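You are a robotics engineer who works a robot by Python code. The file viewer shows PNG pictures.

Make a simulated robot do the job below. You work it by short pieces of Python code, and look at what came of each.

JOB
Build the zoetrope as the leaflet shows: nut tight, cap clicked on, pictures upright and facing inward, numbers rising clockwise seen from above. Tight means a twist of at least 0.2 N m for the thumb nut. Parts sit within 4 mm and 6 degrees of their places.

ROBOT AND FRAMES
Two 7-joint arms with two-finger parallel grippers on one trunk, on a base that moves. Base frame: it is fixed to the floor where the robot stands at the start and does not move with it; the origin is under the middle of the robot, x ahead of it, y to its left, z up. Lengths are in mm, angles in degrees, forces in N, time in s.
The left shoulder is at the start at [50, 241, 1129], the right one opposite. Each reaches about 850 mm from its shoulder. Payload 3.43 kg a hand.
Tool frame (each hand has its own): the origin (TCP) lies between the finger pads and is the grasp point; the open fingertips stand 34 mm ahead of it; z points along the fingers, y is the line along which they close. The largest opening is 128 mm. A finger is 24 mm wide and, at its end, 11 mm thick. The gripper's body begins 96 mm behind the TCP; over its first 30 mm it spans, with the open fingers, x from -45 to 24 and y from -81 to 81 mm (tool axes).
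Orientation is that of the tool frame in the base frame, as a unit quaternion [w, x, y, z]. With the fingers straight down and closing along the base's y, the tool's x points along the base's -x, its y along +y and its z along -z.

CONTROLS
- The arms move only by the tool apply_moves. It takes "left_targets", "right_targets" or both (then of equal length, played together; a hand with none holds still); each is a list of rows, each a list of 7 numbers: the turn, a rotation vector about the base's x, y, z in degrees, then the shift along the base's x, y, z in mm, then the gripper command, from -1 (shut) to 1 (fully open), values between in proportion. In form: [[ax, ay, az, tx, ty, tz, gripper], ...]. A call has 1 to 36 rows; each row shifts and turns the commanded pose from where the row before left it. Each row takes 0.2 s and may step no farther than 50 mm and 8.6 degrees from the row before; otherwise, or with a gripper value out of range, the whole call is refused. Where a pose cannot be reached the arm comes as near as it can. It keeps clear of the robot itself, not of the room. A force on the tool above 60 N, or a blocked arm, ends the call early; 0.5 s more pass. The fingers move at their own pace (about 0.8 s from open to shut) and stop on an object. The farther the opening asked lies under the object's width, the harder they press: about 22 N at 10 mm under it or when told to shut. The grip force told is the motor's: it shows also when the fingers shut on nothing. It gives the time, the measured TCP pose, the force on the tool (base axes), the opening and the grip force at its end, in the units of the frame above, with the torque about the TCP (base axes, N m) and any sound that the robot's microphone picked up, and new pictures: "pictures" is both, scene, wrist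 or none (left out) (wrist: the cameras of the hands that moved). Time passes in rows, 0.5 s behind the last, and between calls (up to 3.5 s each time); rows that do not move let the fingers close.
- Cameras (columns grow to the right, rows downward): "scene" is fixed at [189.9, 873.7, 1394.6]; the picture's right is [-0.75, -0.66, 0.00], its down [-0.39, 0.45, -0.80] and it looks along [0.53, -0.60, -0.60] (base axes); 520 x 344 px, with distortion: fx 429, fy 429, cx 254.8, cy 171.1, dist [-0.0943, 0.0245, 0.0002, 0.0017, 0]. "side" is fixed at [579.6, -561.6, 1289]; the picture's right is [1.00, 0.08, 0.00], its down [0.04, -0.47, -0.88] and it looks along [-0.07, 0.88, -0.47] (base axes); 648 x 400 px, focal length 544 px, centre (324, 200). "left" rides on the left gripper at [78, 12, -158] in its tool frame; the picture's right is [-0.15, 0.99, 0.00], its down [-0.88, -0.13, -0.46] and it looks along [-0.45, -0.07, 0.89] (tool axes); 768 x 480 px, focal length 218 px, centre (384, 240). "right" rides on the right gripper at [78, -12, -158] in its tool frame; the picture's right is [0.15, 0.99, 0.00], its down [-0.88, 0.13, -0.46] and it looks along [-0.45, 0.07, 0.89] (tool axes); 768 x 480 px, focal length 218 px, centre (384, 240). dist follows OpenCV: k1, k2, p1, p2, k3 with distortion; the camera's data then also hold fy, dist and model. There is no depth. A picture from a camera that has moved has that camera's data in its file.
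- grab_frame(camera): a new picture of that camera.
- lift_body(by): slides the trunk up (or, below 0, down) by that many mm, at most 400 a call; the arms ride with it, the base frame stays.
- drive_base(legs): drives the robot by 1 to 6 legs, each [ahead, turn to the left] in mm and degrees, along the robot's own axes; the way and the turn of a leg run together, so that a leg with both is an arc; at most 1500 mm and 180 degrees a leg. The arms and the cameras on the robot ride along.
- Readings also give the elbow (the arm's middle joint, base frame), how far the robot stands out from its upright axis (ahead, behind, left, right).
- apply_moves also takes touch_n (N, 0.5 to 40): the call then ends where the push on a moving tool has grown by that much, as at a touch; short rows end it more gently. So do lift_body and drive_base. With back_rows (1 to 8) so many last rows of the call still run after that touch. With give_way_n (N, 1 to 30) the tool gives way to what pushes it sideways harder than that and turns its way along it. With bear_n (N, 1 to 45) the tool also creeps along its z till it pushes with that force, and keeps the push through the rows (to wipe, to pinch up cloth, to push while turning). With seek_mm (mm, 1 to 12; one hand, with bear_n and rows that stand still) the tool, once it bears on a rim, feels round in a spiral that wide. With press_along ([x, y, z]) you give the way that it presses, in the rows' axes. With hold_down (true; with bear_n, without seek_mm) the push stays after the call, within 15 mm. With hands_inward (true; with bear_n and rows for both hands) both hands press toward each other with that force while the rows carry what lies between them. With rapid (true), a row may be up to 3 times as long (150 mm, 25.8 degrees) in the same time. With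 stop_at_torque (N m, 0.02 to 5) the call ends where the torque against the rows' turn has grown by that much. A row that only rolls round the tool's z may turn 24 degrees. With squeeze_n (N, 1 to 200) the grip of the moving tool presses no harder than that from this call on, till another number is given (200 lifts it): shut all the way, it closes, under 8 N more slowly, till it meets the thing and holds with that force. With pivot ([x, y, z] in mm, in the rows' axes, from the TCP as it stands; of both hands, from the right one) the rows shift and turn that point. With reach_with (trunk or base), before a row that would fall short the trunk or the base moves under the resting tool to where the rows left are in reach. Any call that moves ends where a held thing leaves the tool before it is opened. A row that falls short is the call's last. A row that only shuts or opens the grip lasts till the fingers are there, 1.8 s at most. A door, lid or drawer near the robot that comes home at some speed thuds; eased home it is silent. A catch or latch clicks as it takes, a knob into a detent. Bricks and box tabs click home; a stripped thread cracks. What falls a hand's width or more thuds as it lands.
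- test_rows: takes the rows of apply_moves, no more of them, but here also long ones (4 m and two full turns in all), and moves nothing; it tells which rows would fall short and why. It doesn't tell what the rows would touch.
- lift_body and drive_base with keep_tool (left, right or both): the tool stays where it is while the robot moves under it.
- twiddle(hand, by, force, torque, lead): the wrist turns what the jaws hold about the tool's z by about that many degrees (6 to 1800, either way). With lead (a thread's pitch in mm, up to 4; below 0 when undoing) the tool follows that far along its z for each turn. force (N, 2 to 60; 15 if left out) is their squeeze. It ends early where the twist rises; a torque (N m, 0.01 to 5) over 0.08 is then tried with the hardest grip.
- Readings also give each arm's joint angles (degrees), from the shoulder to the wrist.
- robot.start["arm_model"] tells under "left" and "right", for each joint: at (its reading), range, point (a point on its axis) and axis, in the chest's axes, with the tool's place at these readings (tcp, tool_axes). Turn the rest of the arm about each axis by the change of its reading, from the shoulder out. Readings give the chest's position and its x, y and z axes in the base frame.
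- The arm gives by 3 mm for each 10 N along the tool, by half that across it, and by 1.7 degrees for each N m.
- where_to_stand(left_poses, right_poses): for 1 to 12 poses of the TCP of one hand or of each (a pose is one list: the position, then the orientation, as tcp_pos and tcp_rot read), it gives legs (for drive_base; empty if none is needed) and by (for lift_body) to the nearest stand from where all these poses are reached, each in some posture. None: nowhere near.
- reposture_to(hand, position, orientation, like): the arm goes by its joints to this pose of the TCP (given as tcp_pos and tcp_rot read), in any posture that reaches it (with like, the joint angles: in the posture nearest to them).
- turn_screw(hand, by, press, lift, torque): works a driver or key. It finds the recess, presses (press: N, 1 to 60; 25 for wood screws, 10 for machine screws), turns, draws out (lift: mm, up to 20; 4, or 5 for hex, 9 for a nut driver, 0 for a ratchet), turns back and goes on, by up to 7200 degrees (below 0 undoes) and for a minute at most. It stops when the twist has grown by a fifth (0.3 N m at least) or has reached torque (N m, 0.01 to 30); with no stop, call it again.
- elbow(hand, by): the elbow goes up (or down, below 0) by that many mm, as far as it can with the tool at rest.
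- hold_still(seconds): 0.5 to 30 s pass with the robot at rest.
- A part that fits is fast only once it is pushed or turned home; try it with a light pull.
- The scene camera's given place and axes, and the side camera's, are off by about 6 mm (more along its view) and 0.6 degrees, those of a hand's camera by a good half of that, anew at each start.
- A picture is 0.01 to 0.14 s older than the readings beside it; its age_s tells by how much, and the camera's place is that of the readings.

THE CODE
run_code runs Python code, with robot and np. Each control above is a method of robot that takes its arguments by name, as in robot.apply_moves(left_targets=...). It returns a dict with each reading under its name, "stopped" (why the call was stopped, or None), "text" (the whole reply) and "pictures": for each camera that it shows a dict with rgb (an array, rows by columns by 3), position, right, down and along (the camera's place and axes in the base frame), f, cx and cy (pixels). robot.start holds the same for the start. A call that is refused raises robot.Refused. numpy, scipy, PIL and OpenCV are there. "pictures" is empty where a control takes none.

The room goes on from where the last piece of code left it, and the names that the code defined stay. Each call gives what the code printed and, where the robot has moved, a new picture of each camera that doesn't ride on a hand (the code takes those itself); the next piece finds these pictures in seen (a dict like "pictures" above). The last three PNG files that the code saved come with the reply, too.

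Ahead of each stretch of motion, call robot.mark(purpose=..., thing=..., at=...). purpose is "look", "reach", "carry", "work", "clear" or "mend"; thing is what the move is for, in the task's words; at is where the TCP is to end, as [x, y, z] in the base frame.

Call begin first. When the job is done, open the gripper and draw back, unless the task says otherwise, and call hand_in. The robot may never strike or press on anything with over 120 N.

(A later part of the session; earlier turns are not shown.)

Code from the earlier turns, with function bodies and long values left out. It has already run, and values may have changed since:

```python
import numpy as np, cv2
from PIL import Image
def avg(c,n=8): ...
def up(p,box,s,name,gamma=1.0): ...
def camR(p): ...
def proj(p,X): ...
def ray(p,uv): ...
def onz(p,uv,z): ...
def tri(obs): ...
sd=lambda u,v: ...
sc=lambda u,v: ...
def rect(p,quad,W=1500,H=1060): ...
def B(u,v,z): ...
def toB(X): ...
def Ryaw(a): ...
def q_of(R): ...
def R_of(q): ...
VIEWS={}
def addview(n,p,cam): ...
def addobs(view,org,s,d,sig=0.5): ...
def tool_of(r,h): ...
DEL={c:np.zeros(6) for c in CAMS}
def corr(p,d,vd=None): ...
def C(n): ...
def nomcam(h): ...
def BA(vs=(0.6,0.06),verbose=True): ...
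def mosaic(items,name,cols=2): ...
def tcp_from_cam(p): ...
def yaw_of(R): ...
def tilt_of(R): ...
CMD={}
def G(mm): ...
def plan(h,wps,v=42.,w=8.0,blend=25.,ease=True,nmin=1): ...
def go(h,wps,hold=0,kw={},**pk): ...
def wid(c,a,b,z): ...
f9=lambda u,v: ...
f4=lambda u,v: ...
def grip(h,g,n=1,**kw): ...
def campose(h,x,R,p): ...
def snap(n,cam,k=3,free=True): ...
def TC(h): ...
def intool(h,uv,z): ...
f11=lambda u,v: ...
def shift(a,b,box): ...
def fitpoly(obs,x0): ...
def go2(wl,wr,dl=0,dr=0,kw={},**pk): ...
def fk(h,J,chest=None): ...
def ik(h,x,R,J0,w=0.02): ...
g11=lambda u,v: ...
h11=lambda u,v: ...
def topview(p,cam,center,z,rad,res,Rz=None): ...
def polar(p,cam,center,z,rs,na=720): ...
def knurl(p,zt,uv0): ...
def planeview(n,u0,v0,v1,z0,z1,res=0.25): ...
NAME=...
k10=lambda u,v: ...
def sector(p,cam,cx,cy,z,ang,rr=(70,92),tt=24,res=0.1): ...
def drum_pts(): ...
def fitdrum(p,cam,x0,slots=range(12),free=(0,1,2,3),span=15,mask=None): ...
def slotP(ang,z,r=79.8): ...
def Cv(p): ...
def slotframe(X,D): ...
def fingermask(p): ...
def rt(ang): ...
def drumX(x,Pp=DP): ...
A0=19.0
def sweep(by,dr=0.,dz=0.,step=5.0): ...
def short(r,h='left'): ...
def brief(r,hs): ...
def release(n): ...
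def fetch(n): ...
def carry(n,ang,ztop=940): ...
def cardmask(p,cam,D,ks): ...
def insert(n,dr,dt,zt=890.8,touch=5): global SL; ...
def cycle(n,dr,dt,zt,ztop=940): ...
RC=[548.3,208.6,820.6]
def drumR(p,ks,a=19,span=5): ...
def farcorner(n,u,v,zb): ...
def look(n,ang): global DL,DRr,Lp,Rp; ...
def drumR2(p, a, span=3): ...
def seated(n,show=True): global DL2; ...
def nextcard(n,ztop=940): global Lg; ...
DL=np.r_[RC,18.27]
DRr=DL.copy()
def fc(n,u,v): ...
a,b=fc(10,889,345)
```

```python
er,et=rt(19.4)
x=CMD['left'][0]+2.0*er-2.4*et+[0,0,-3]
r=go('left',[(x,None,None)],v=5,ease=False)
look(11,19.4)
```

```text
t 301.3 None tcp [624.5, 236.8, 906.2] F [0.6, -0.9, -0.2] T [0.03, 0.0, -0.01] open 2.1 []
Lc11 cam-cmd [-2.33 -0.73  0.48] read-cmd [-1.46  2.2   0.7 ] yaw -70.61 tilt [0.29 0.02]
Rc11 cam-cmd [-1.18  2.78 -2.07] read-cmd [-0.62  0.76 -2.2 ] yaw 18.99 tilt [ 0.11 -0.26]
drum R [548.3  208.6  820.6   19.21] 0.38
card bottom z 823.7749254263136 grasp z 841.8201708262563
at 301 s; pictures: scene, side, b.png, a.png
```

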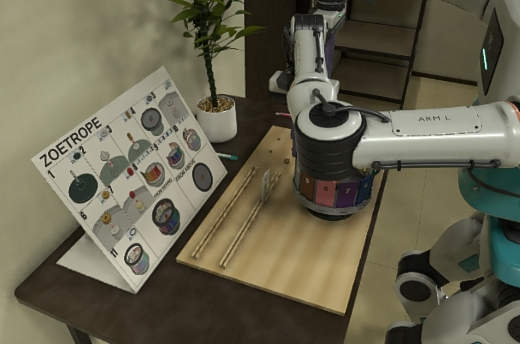

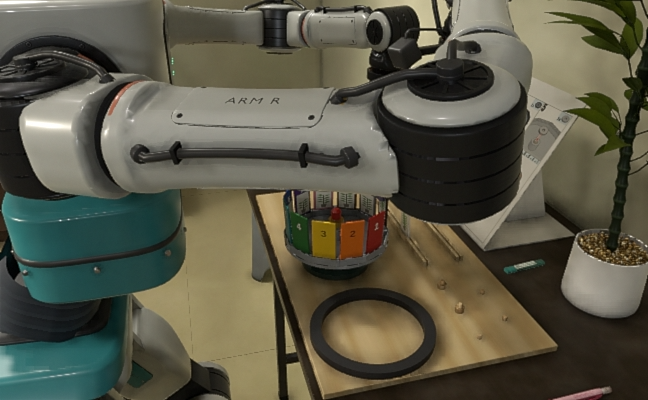

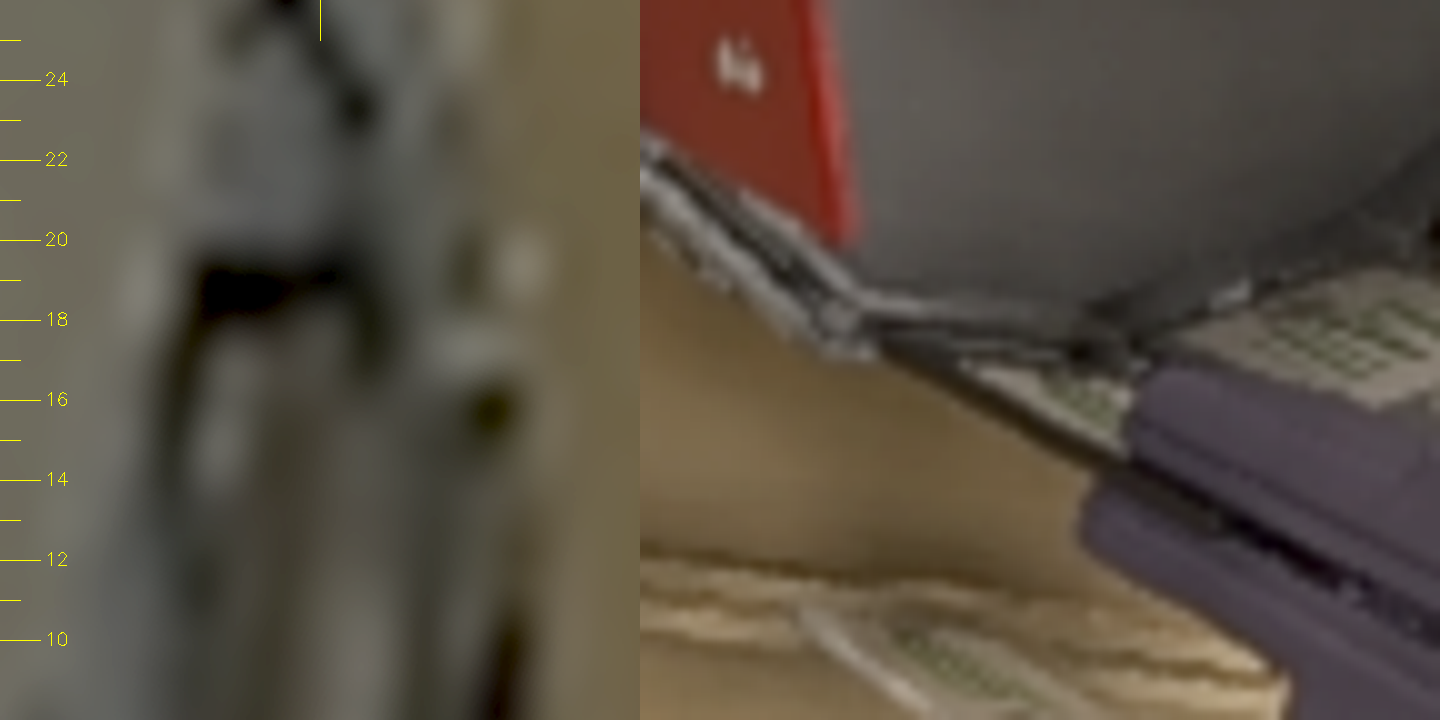

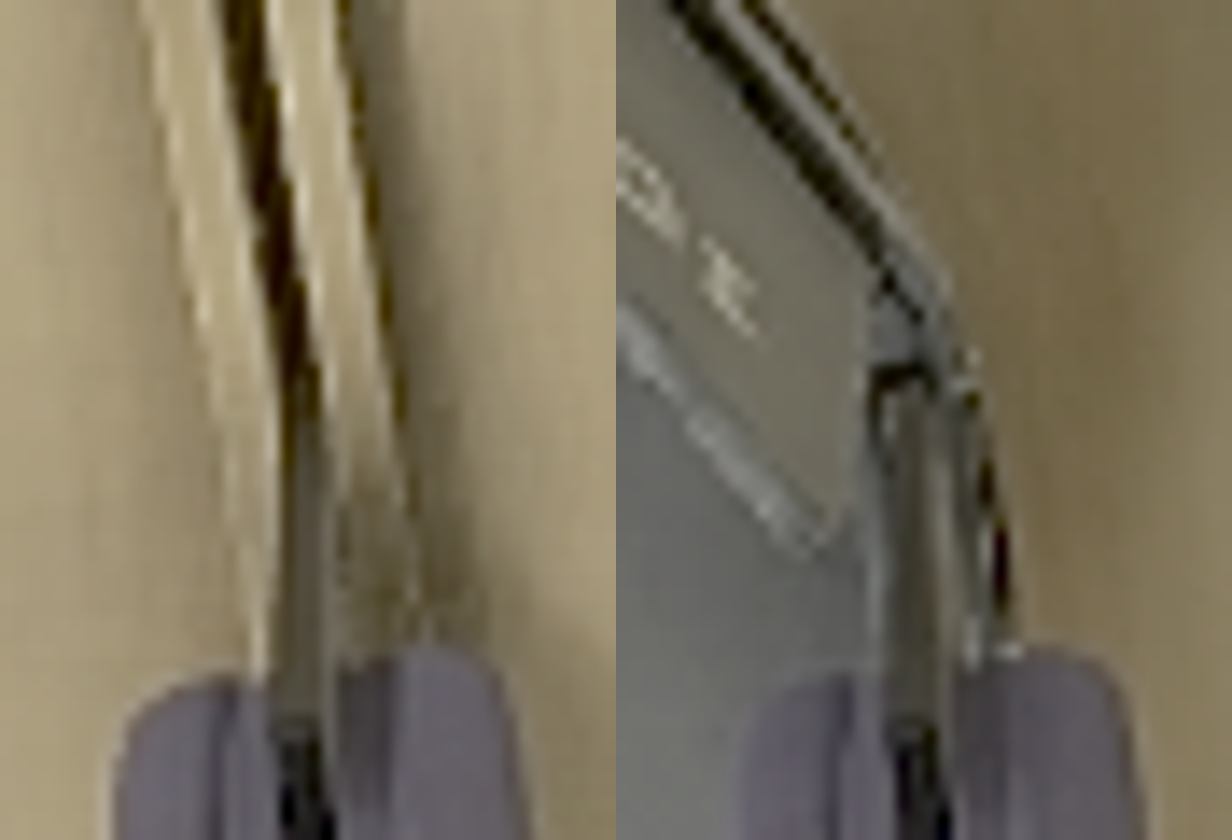

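```python
Lq=avg('left',4); sh=shift(Lp,Lq,(385,160,410,205)); print(sh)
assert np.abs(sh[1]).max()<0.4
DL[3]=DRr[3]=19.3
r=insert(11,-1.1,-0.2,zt=889.5); seated(11)
```

```text
(0.999, array([0.  , 0.03], dtype=float32))
  t 302.8 None tcp [625.2, 234.1, 889.3] F [-2.0, 0.0, 1.2] T [-0.04, 0.2, -0.04] open 2.1 []
Ls11 cam-cmd [-0.12 -0.62  0.48] read-cmd [ 0.21  0.05 -0.2 ] yaw -70.56 tilt [-0.07 -0.08]
Rs11 cam-cmd [-1.46  2.69 -1.96] read-cmd [-0.82  0.66 -2.2 ] yaw 18.99 tilt [ 0.11 -0.26]
drum R [548.3  208.6  820.6   19.26] 0.6
at 303 s; pictures: scene, side, c.png
```

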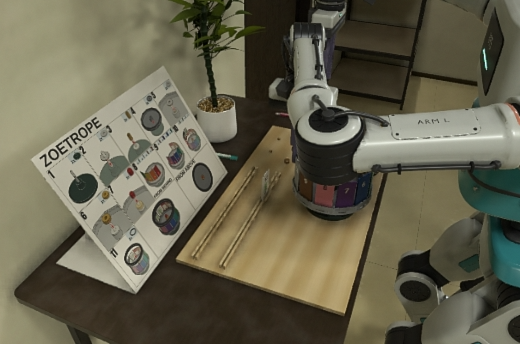

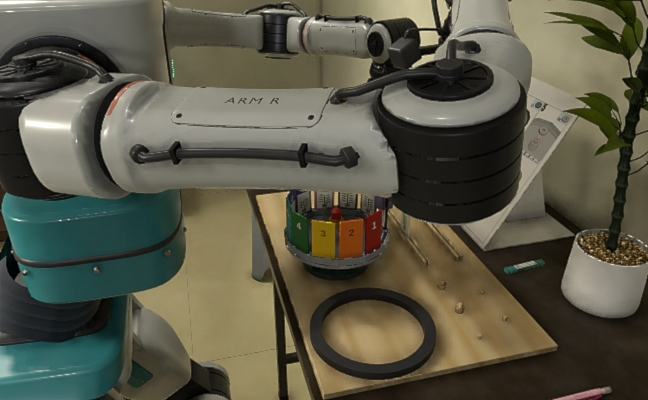

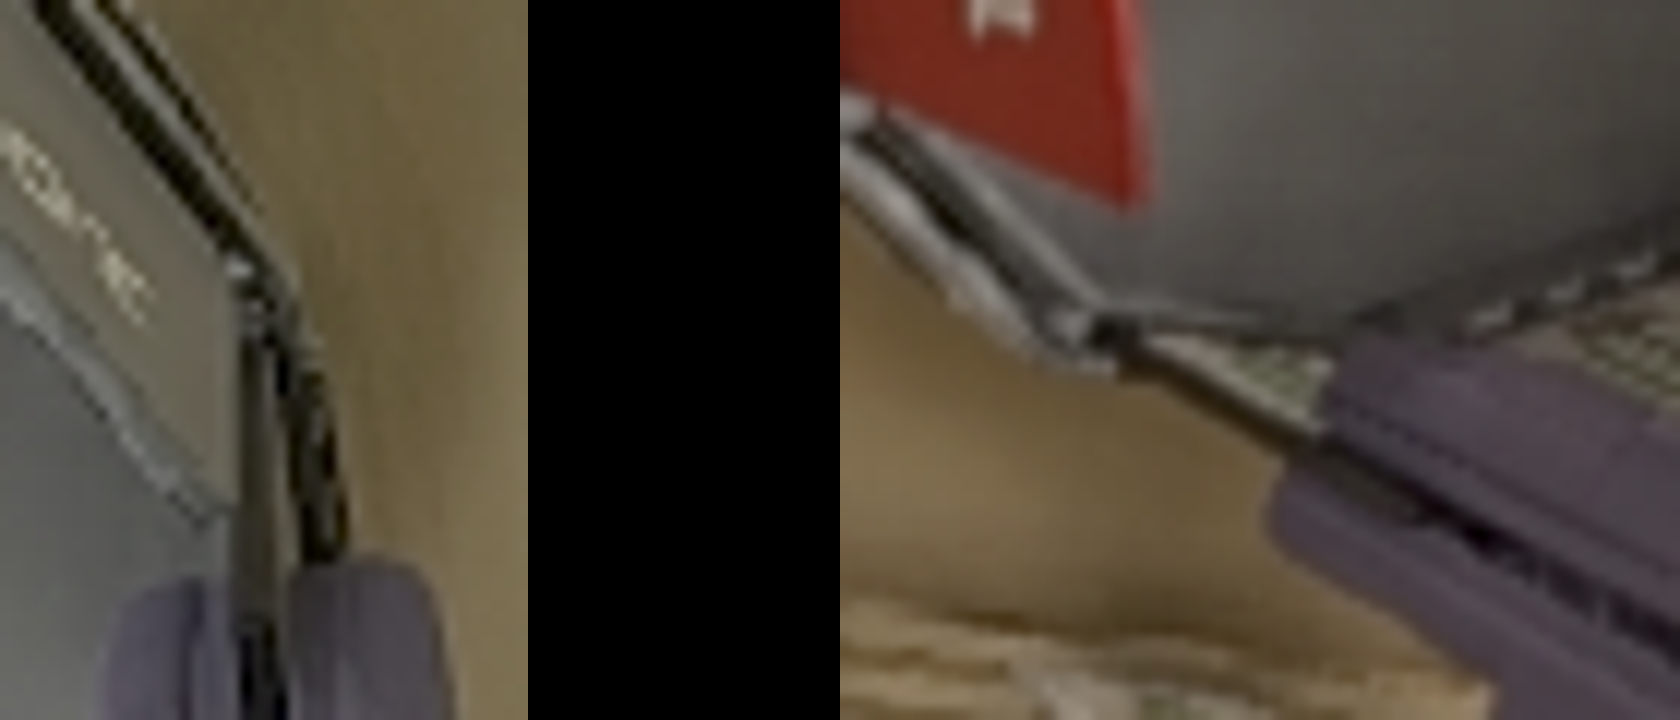

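```python
robot.mark(purpose="work",thing="drum (turn the last slot round by card 11)",at=list(slotP(49,891)))
r=sweep(A0+30.3-19.3,dr=-1.3); assert not r['stopped']
r=release(11)
r=fetch(12); assert not r['stopped'] and 1<r['left_opening']<4
Lg=snap('Lg12','left',5,free=False); Rq=snap('Rg12','right',4)
D_,q=fitdrum(Rq,Cv(Rq),RC+[19],slots=[0],free=(3,),span=6); print(D_,q)
up(Rq,(460,120,640,240),8,'c.png',0.7)
ang=D_[3]-0.1 if abs(D_[3]-19)<2.5 else 19
x=CMD['left'][0]
robot.mark(purpose="carry",thing="picture card 12 (white)",at=list(slotP(ang,890)))
r=go('left',[([x[0],x[1],985],None,None),(slotP(ang,990,79.6),Ryaw(ang-90.3),None),(slotP(ang,908,79.6),None,None)],v=28,blend=14,hold=2)
look(12,ang)
```

```text
t 304.5 None tcp [601.0, 269.8, 889.0] F [0.6, -0.2, -0.3] T [0.03, -0.06, 0.0] open 2.1 []
  t 305.3 None tcp [600.1, 268.3, 886.8] F [-0.7, 0.7, 0.1] T [0.0, 0.01, 0.01] open 14.3 []
  t 307.8 None tcp [669.8, 296.8, 842.3] F [-0.3, -0.5, 0.1] T [0.0, 0.0, 0.01] open 14.3 []
  t 308.6 None tcp [669.7, 297.0, 842.3] F [0.1, -0.1, -0.8] T [-0.01, 0.0, 0.04] open 2.2 []
Lg12 cam-cmd [0.69 1.57 0.48] read-cmd [ 0.51  2.01 -0.7 ] yaw -71.02 tilt [0.18 0.16]
Rg12 cam-cmd [-1.21  2.7  -2.08] read-cmd [-0.62  0.76 -2.3 ] yaw 18.99 tilt [ 0.1  -0.26]
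[548.3  208.6  820.6   19.64] 0.41903670663747655
  t 311.7 None tcp [622.3, 235.5, 906.1] F [0.5, 0.4, -0.3] T [0.02, 0.03, 0.04] open 2.2 []
Lc12 cam-cmd [-0.88 -1.23 -1.23] read-cmd [-1.12 -0.32 -1.9 ] yaw -70.50 tilt [0.09 0.07]
Rc12 cam-cmd [-1.2   2.7  -2.07] read-cmd [-0.52  0.66 -2.3 ] yaw 18.98 tilt [ 0.1  -0.26]
drum R [548.3  208.6  820.6   17.25] -0.01
card bottom z 824.1295423729308 grasp z 842.8881927667009
at 312 s; pictures: scene, side, c.png, b.png, a.png
```

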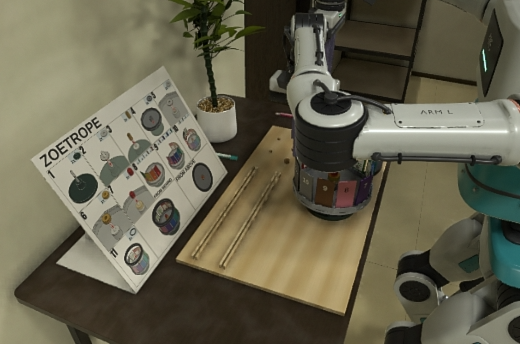

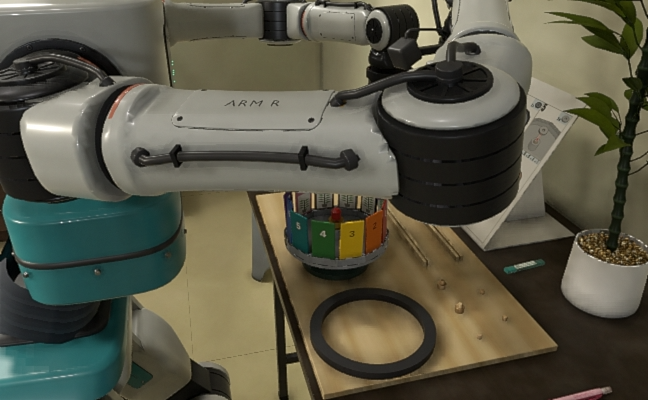

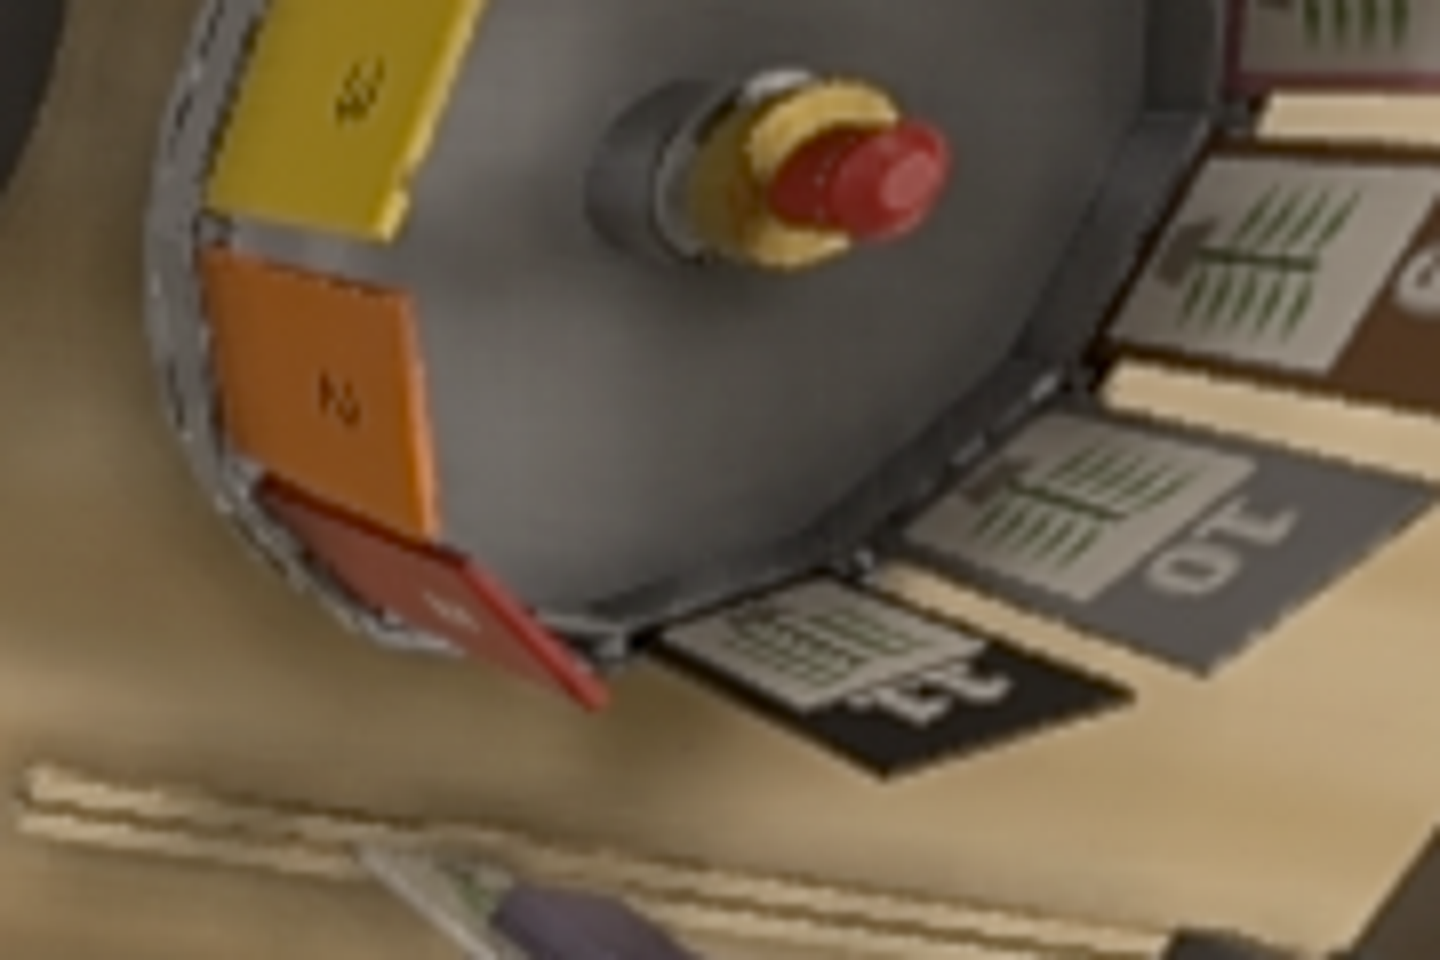

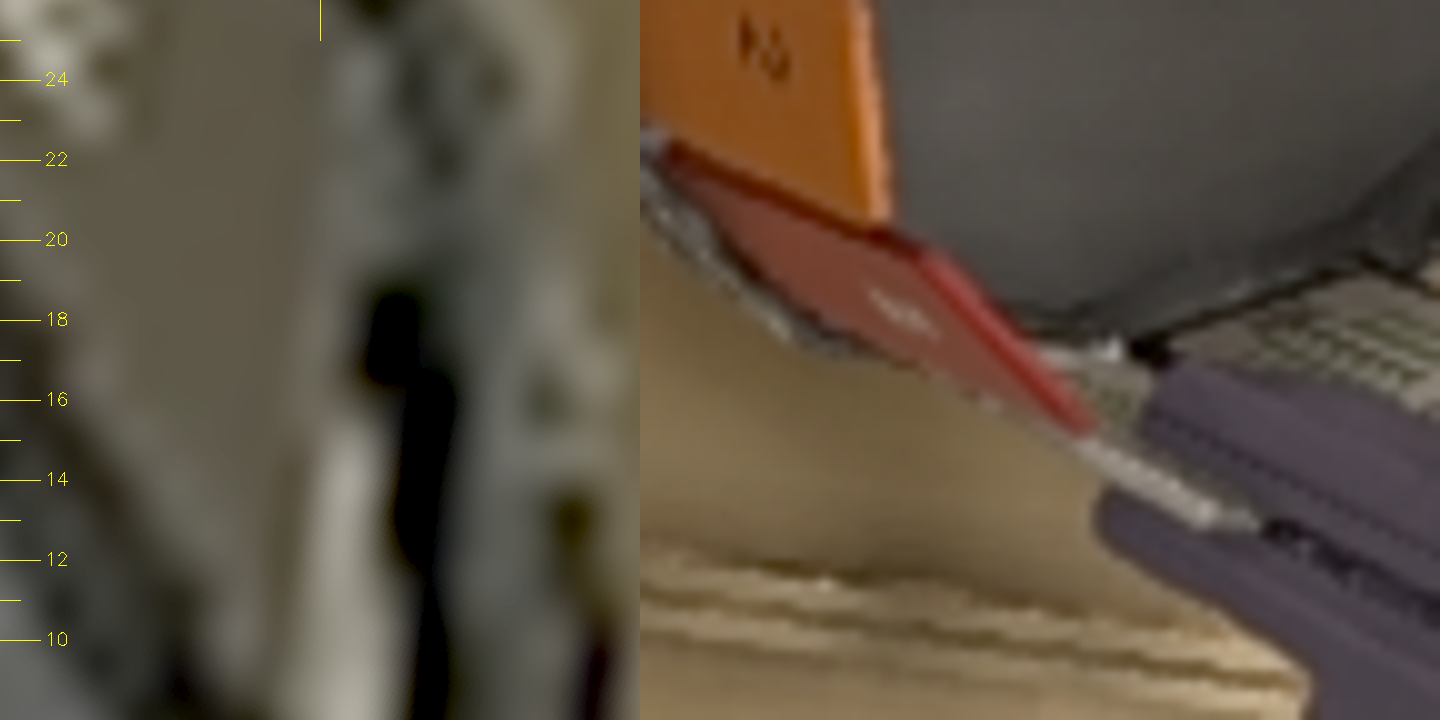

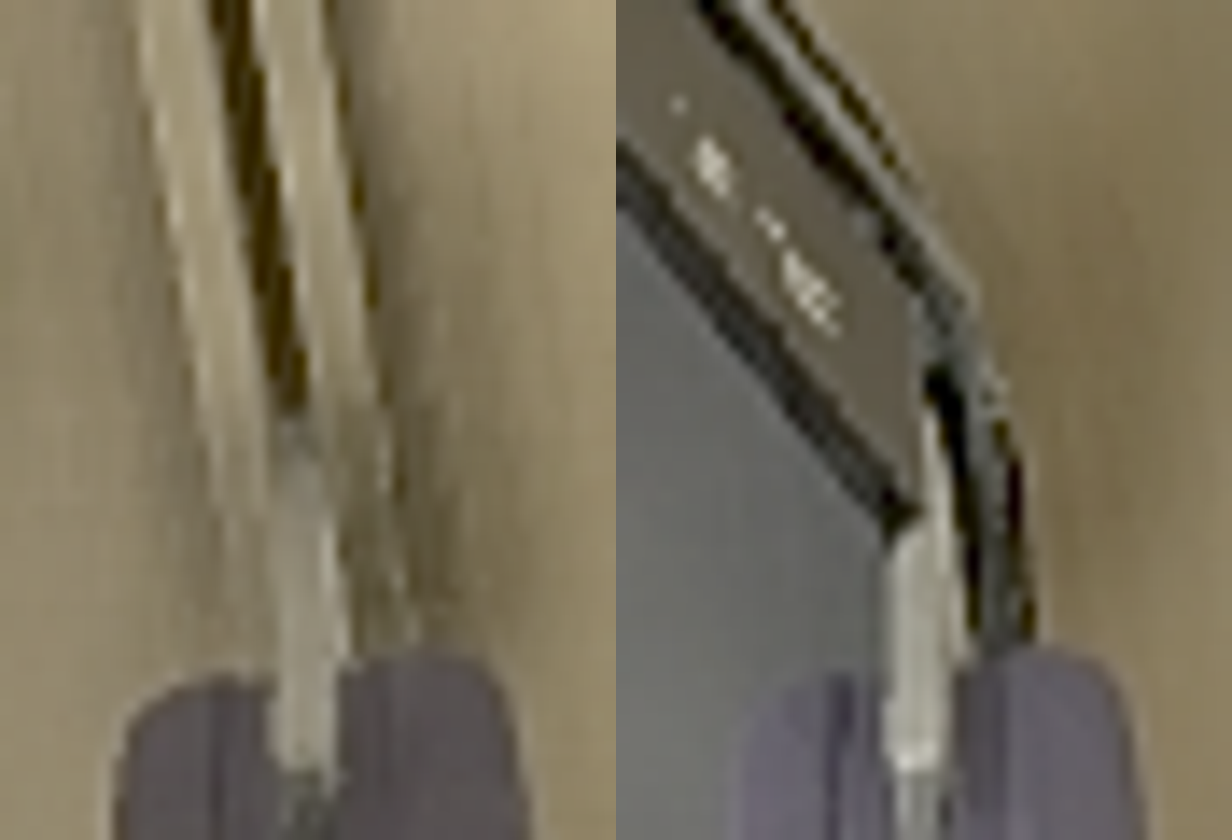

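```python
DL[3]=19.5; DRr[3]=19.5
Lp2=snap('Lc12b','left',6); Rp2=snap('Rc12b','right',5); Dq=snap('Dc12b','side',3); Sq=snap('Sc12b','scene',3)
mosaic([(Lp2,(340,150,430,240),8,.7),(Rp2,(490,165,570,237),10,.7)],'a.png')
up(Rp2,(0,0,768,480),2,'b.png',.8)
up(Sq,(0,0,520,344),3,'c.png',.8)
```

```text
Lc12b cam-cmd [-0.88 -1.23 -1.23] read-cmd [-1.12 -0.32 -1.9 ] yaw -70.50 tilt [0.09 0.07]
Rc12b cam-cmd [-1.2   2.7  -2.07] read-cmd [-0.52  0.66 -2.3 ] yaw 18.98 tilt [ 0.1  -0.26]
at 312 s; pictures: a.png, b.png, c.png
```

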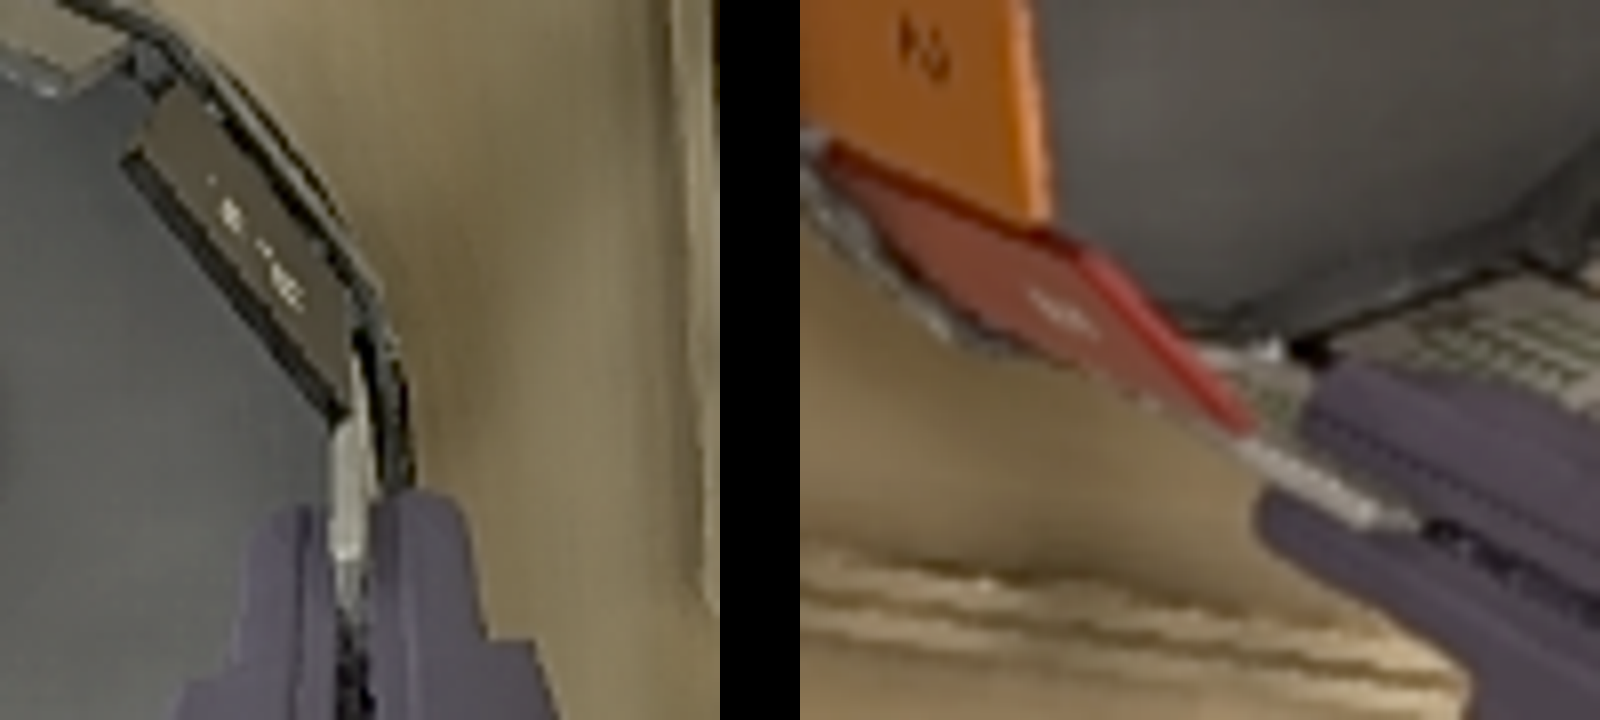

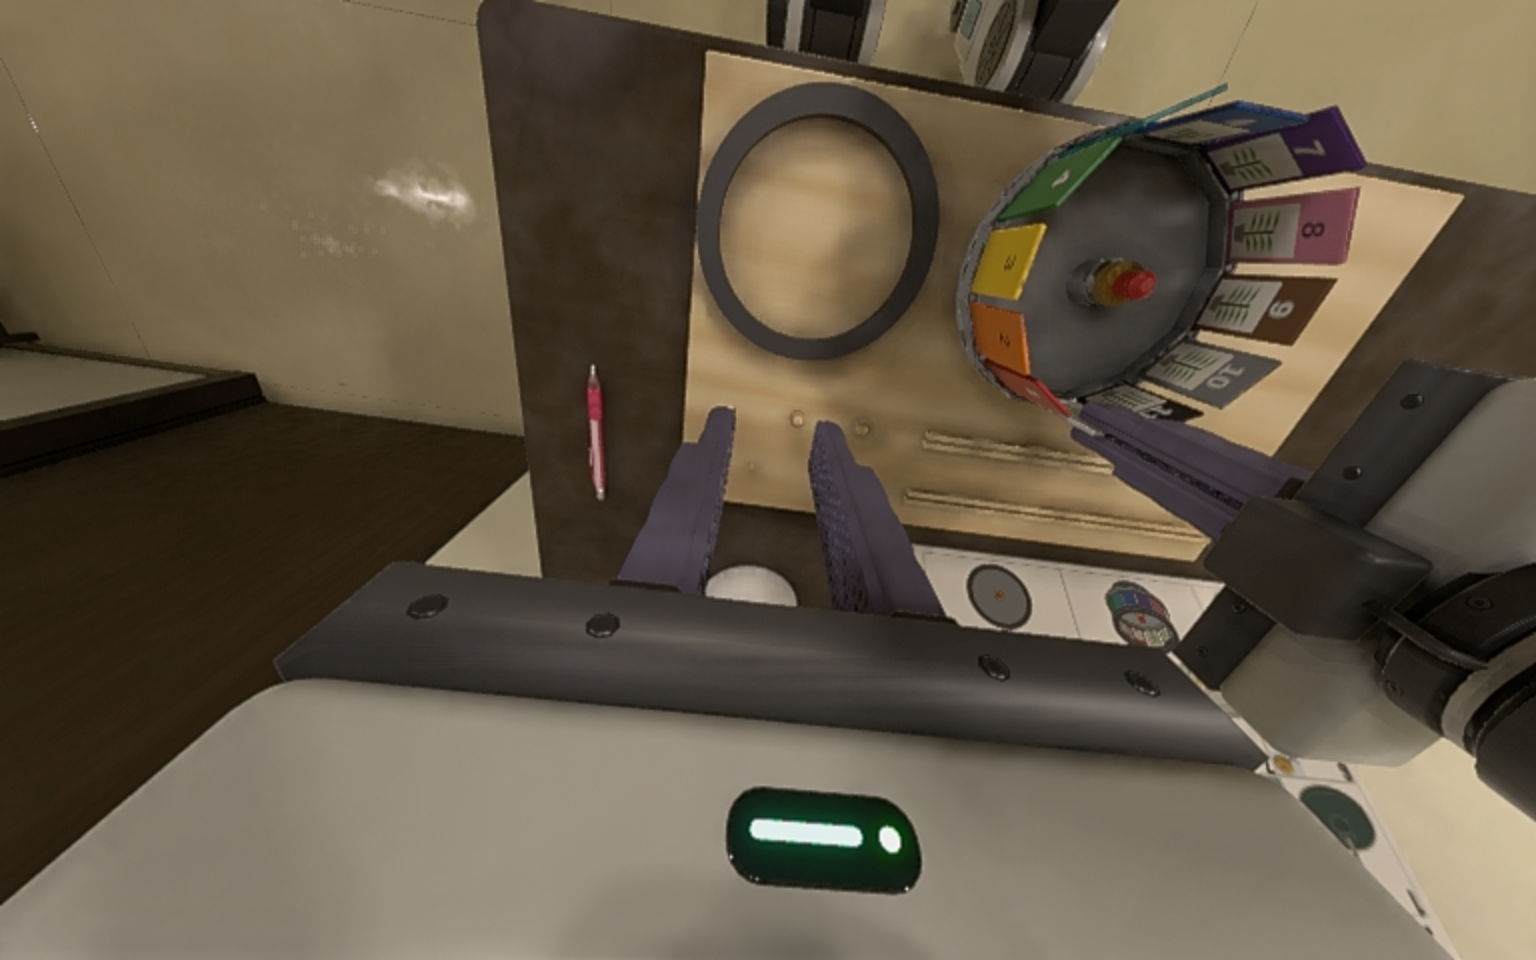

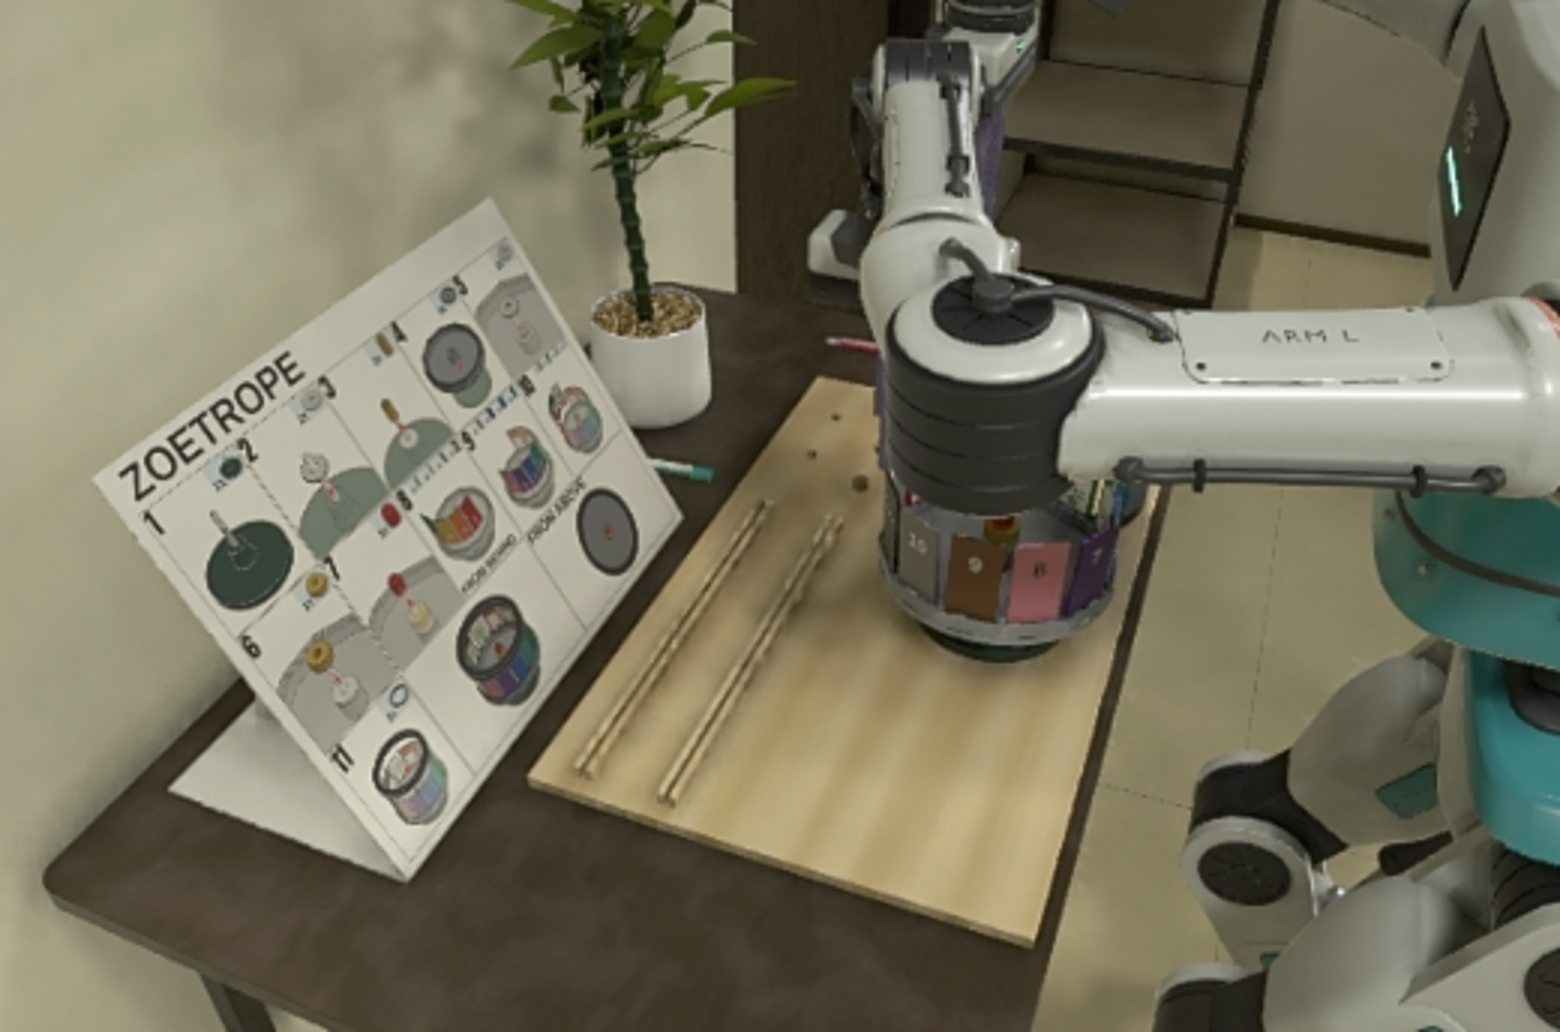

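```python
x=CMD['left'][0]
robot.mark(purpose="carry",thing=f"picture card 12 ({NAME[12]})",at=[x[0]+0.5,x[1]+1.3,890])
r=insert(12,0.9,1.1,zt=890.2)
print(r['text'][:600])
Lq=snap('Ls12','left',4,free=False); Rq=snap('Rs12','right',3)
mosaic([(Lq,(340,150,430,240),8,.7),(Rq,(490,165,570,237),10,.7)],'a.png')
```

```text
t 313.4 None tcp [623.0, 236.8, 890.6] F [-2.1, -0.7, 1.0] T [-0.11, 0.09, 0.01] open 2.2 []
time: 313.4
left_tcp_pos: [623.0, 236.8, 890.6]
left_tcp_rot: [0.0, 0.578, 0.816, -0.002]
left_wrist_force: [-2.1, -0.7, 1.0]
left_wrist_torque: [-0.11, 0.09, 0.01]
left_opening: 2.2
left_grip_force: 22.3
left_joint angles: [83.7, 20.6, -83.5, 92.8, 84.6, -94.6, -18.3]
left_elbow: [426.0, 463.1, 1103.8]
right_tcp_pos: [699.3, 42.6, 987.8]
right_tcp_rot: [0.001, -0.165, 0.986, -0.003]
right_wrist_force: [-0.8, -0.2, 0.6]
right_wrist_torque: [0.01, 0.04, 0.0]
right_opening: 35.0
right_grip_force: 0.0
right_joint angles: [95.4, 35.5, -80.8, 97.3, -84.2, 101.9, -116.9]
right_elbow: [634.6, -241.6,
Ls12 cam-cmd [-0.14 -0.52 -0.18] read-cmd [-0.9  -0.36  0.4 ] yaw -70.64 tilt [-0.16 -0.16]
Rs12 cam-cmd [-1.39  2.61 -1.96] read-cmd [-0.72  0.56 -2.2 ] yaw 18.99 tilt [ 0.11 -0.26]
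at 313 s; pictures: scene, side, a.png
```

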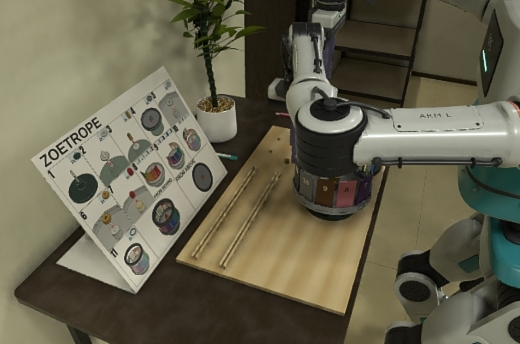

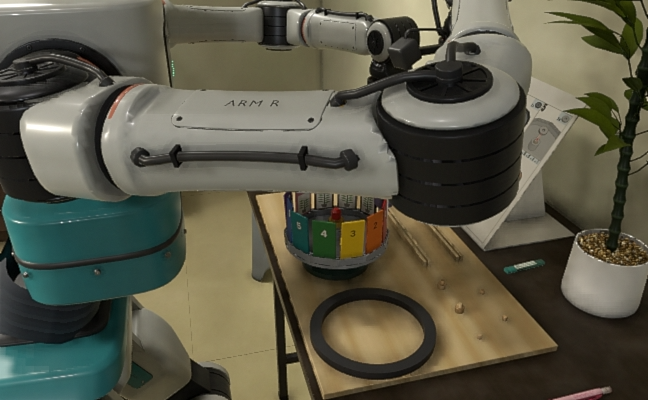

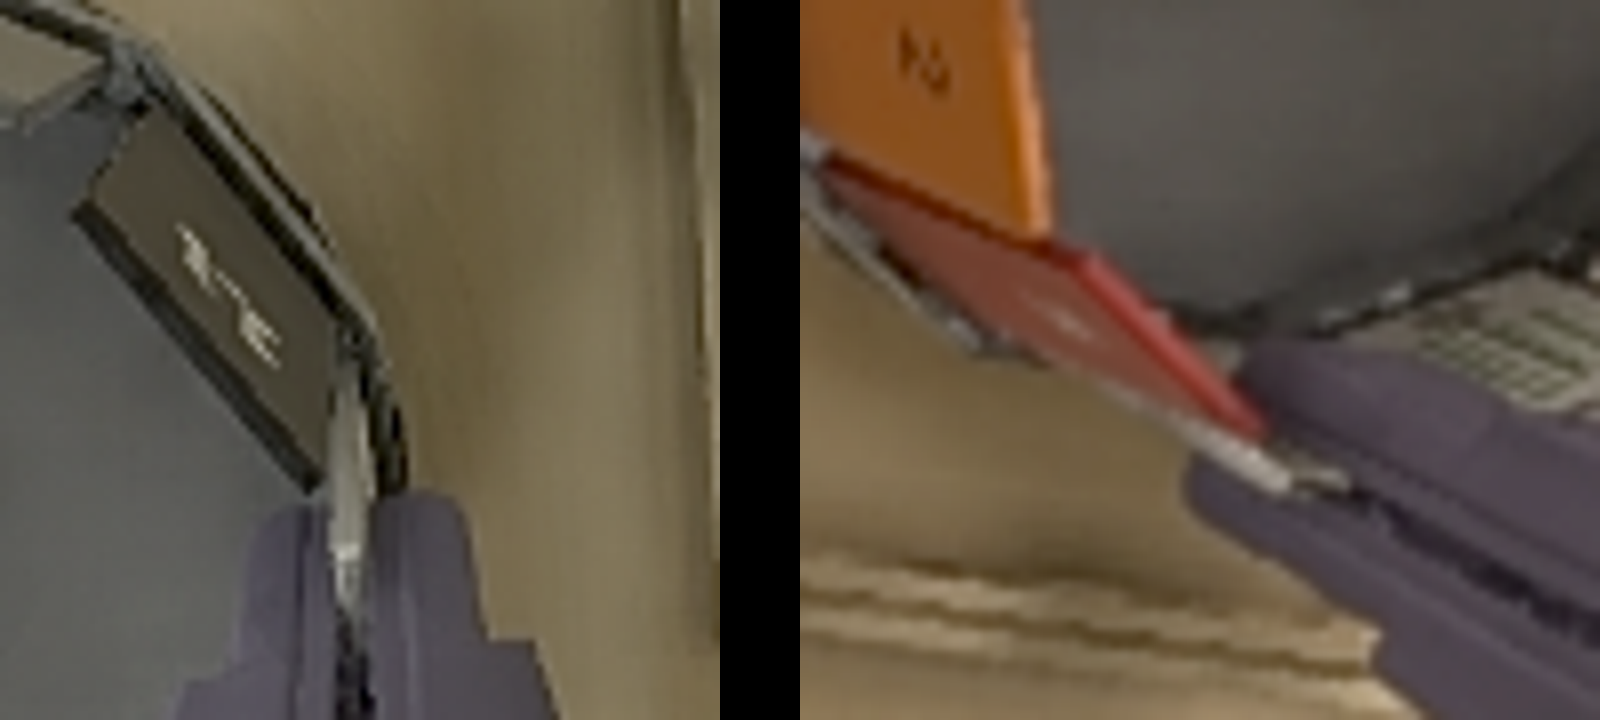

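```python
Dq=snap('Ds12','side',5)
up(Dq,(295,275,455,395),9,'a.png',.6)
up(Rq,(340,30,480,190),7,'b.png',.6)
print(DEL)
for n,p in VIEWS.items():
    if n[0]=='R' and 'x' in p and n[1].isdigit(): print(n,np.round(toB(p['x']),0),round(yaw_of(p['R'])))
```

```text
{'scene': array([-2.86, -0.  ,  1.46,  0.31, -0.07, -0.18]), 'side': array([ 2.14, -0.01, -3.41, -0.12,  0.25,  0.05]), 'left': array([-2.36, -2.33, -3.22, -0.07,  0.1 ,  0.08]), 'right': array([-2.35,  0.5 ,  8.4 , -0.28, -0.03, -0.11])}
R3 [ 148. -182.  797.] 19
R4 [  6.  -8. 891.] 19
R5 [  6.  -7. 830.] 19
R6 [123. -74. 839.] 19
R7 [124. -74. 804.] 19
R8 [  7.  -6. 905.] 19
R9 [  5.  -9. 899.] 19
R10 [  6.  -8. 846.] 19
R11 [ 140. -135.  975.] 19
R14 [ 140. -135.  975.] 19
R17 [ 147. -122.  836.] 50
R18 [ 149. -122.  797.] 50
R19 [  6.  -8. 888.] 19
R20 [  5.  -8. 859.] 19
R21 [159. -79. 834.] -25
R22 [159. -80. 798.] -25
R23 [  5.  -8. 897.] 19
R24 [  6.  -8. 872.] 19
R25 [  5.  -7. 871.] 139
R26 [  5.  -8. 867.] 138
R27 [  6.  -7. 865.] -69
R28 [  5.  -7. 864.] -98
R30 [  7.  -7. 867.] -122
R31 [  7.  -7. 868.] -132
R32 [  7.  -7. 867.] -148
R33 [  6.  -6. 868.] -153
R34 [  6.  -7. 867.] -153
R35 [ 195. -123.  836.] -86
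R36 [ 194. -122.  798.] -86
R37 [  5.  -6. 896.] -86
R38 [  5.  -6. 884.] -86
R39 [  6.  -6. 883.] -86
R41 [  95. -215.  990.] 19
R43 [  95. -214.  990.] 19
R44 [  94. -214.  990.] 19
R45 [  95. -214.  989.] 19
R46 [  95. -214.  989.] 19
at 313 s; pictures: a.png, b.png
```

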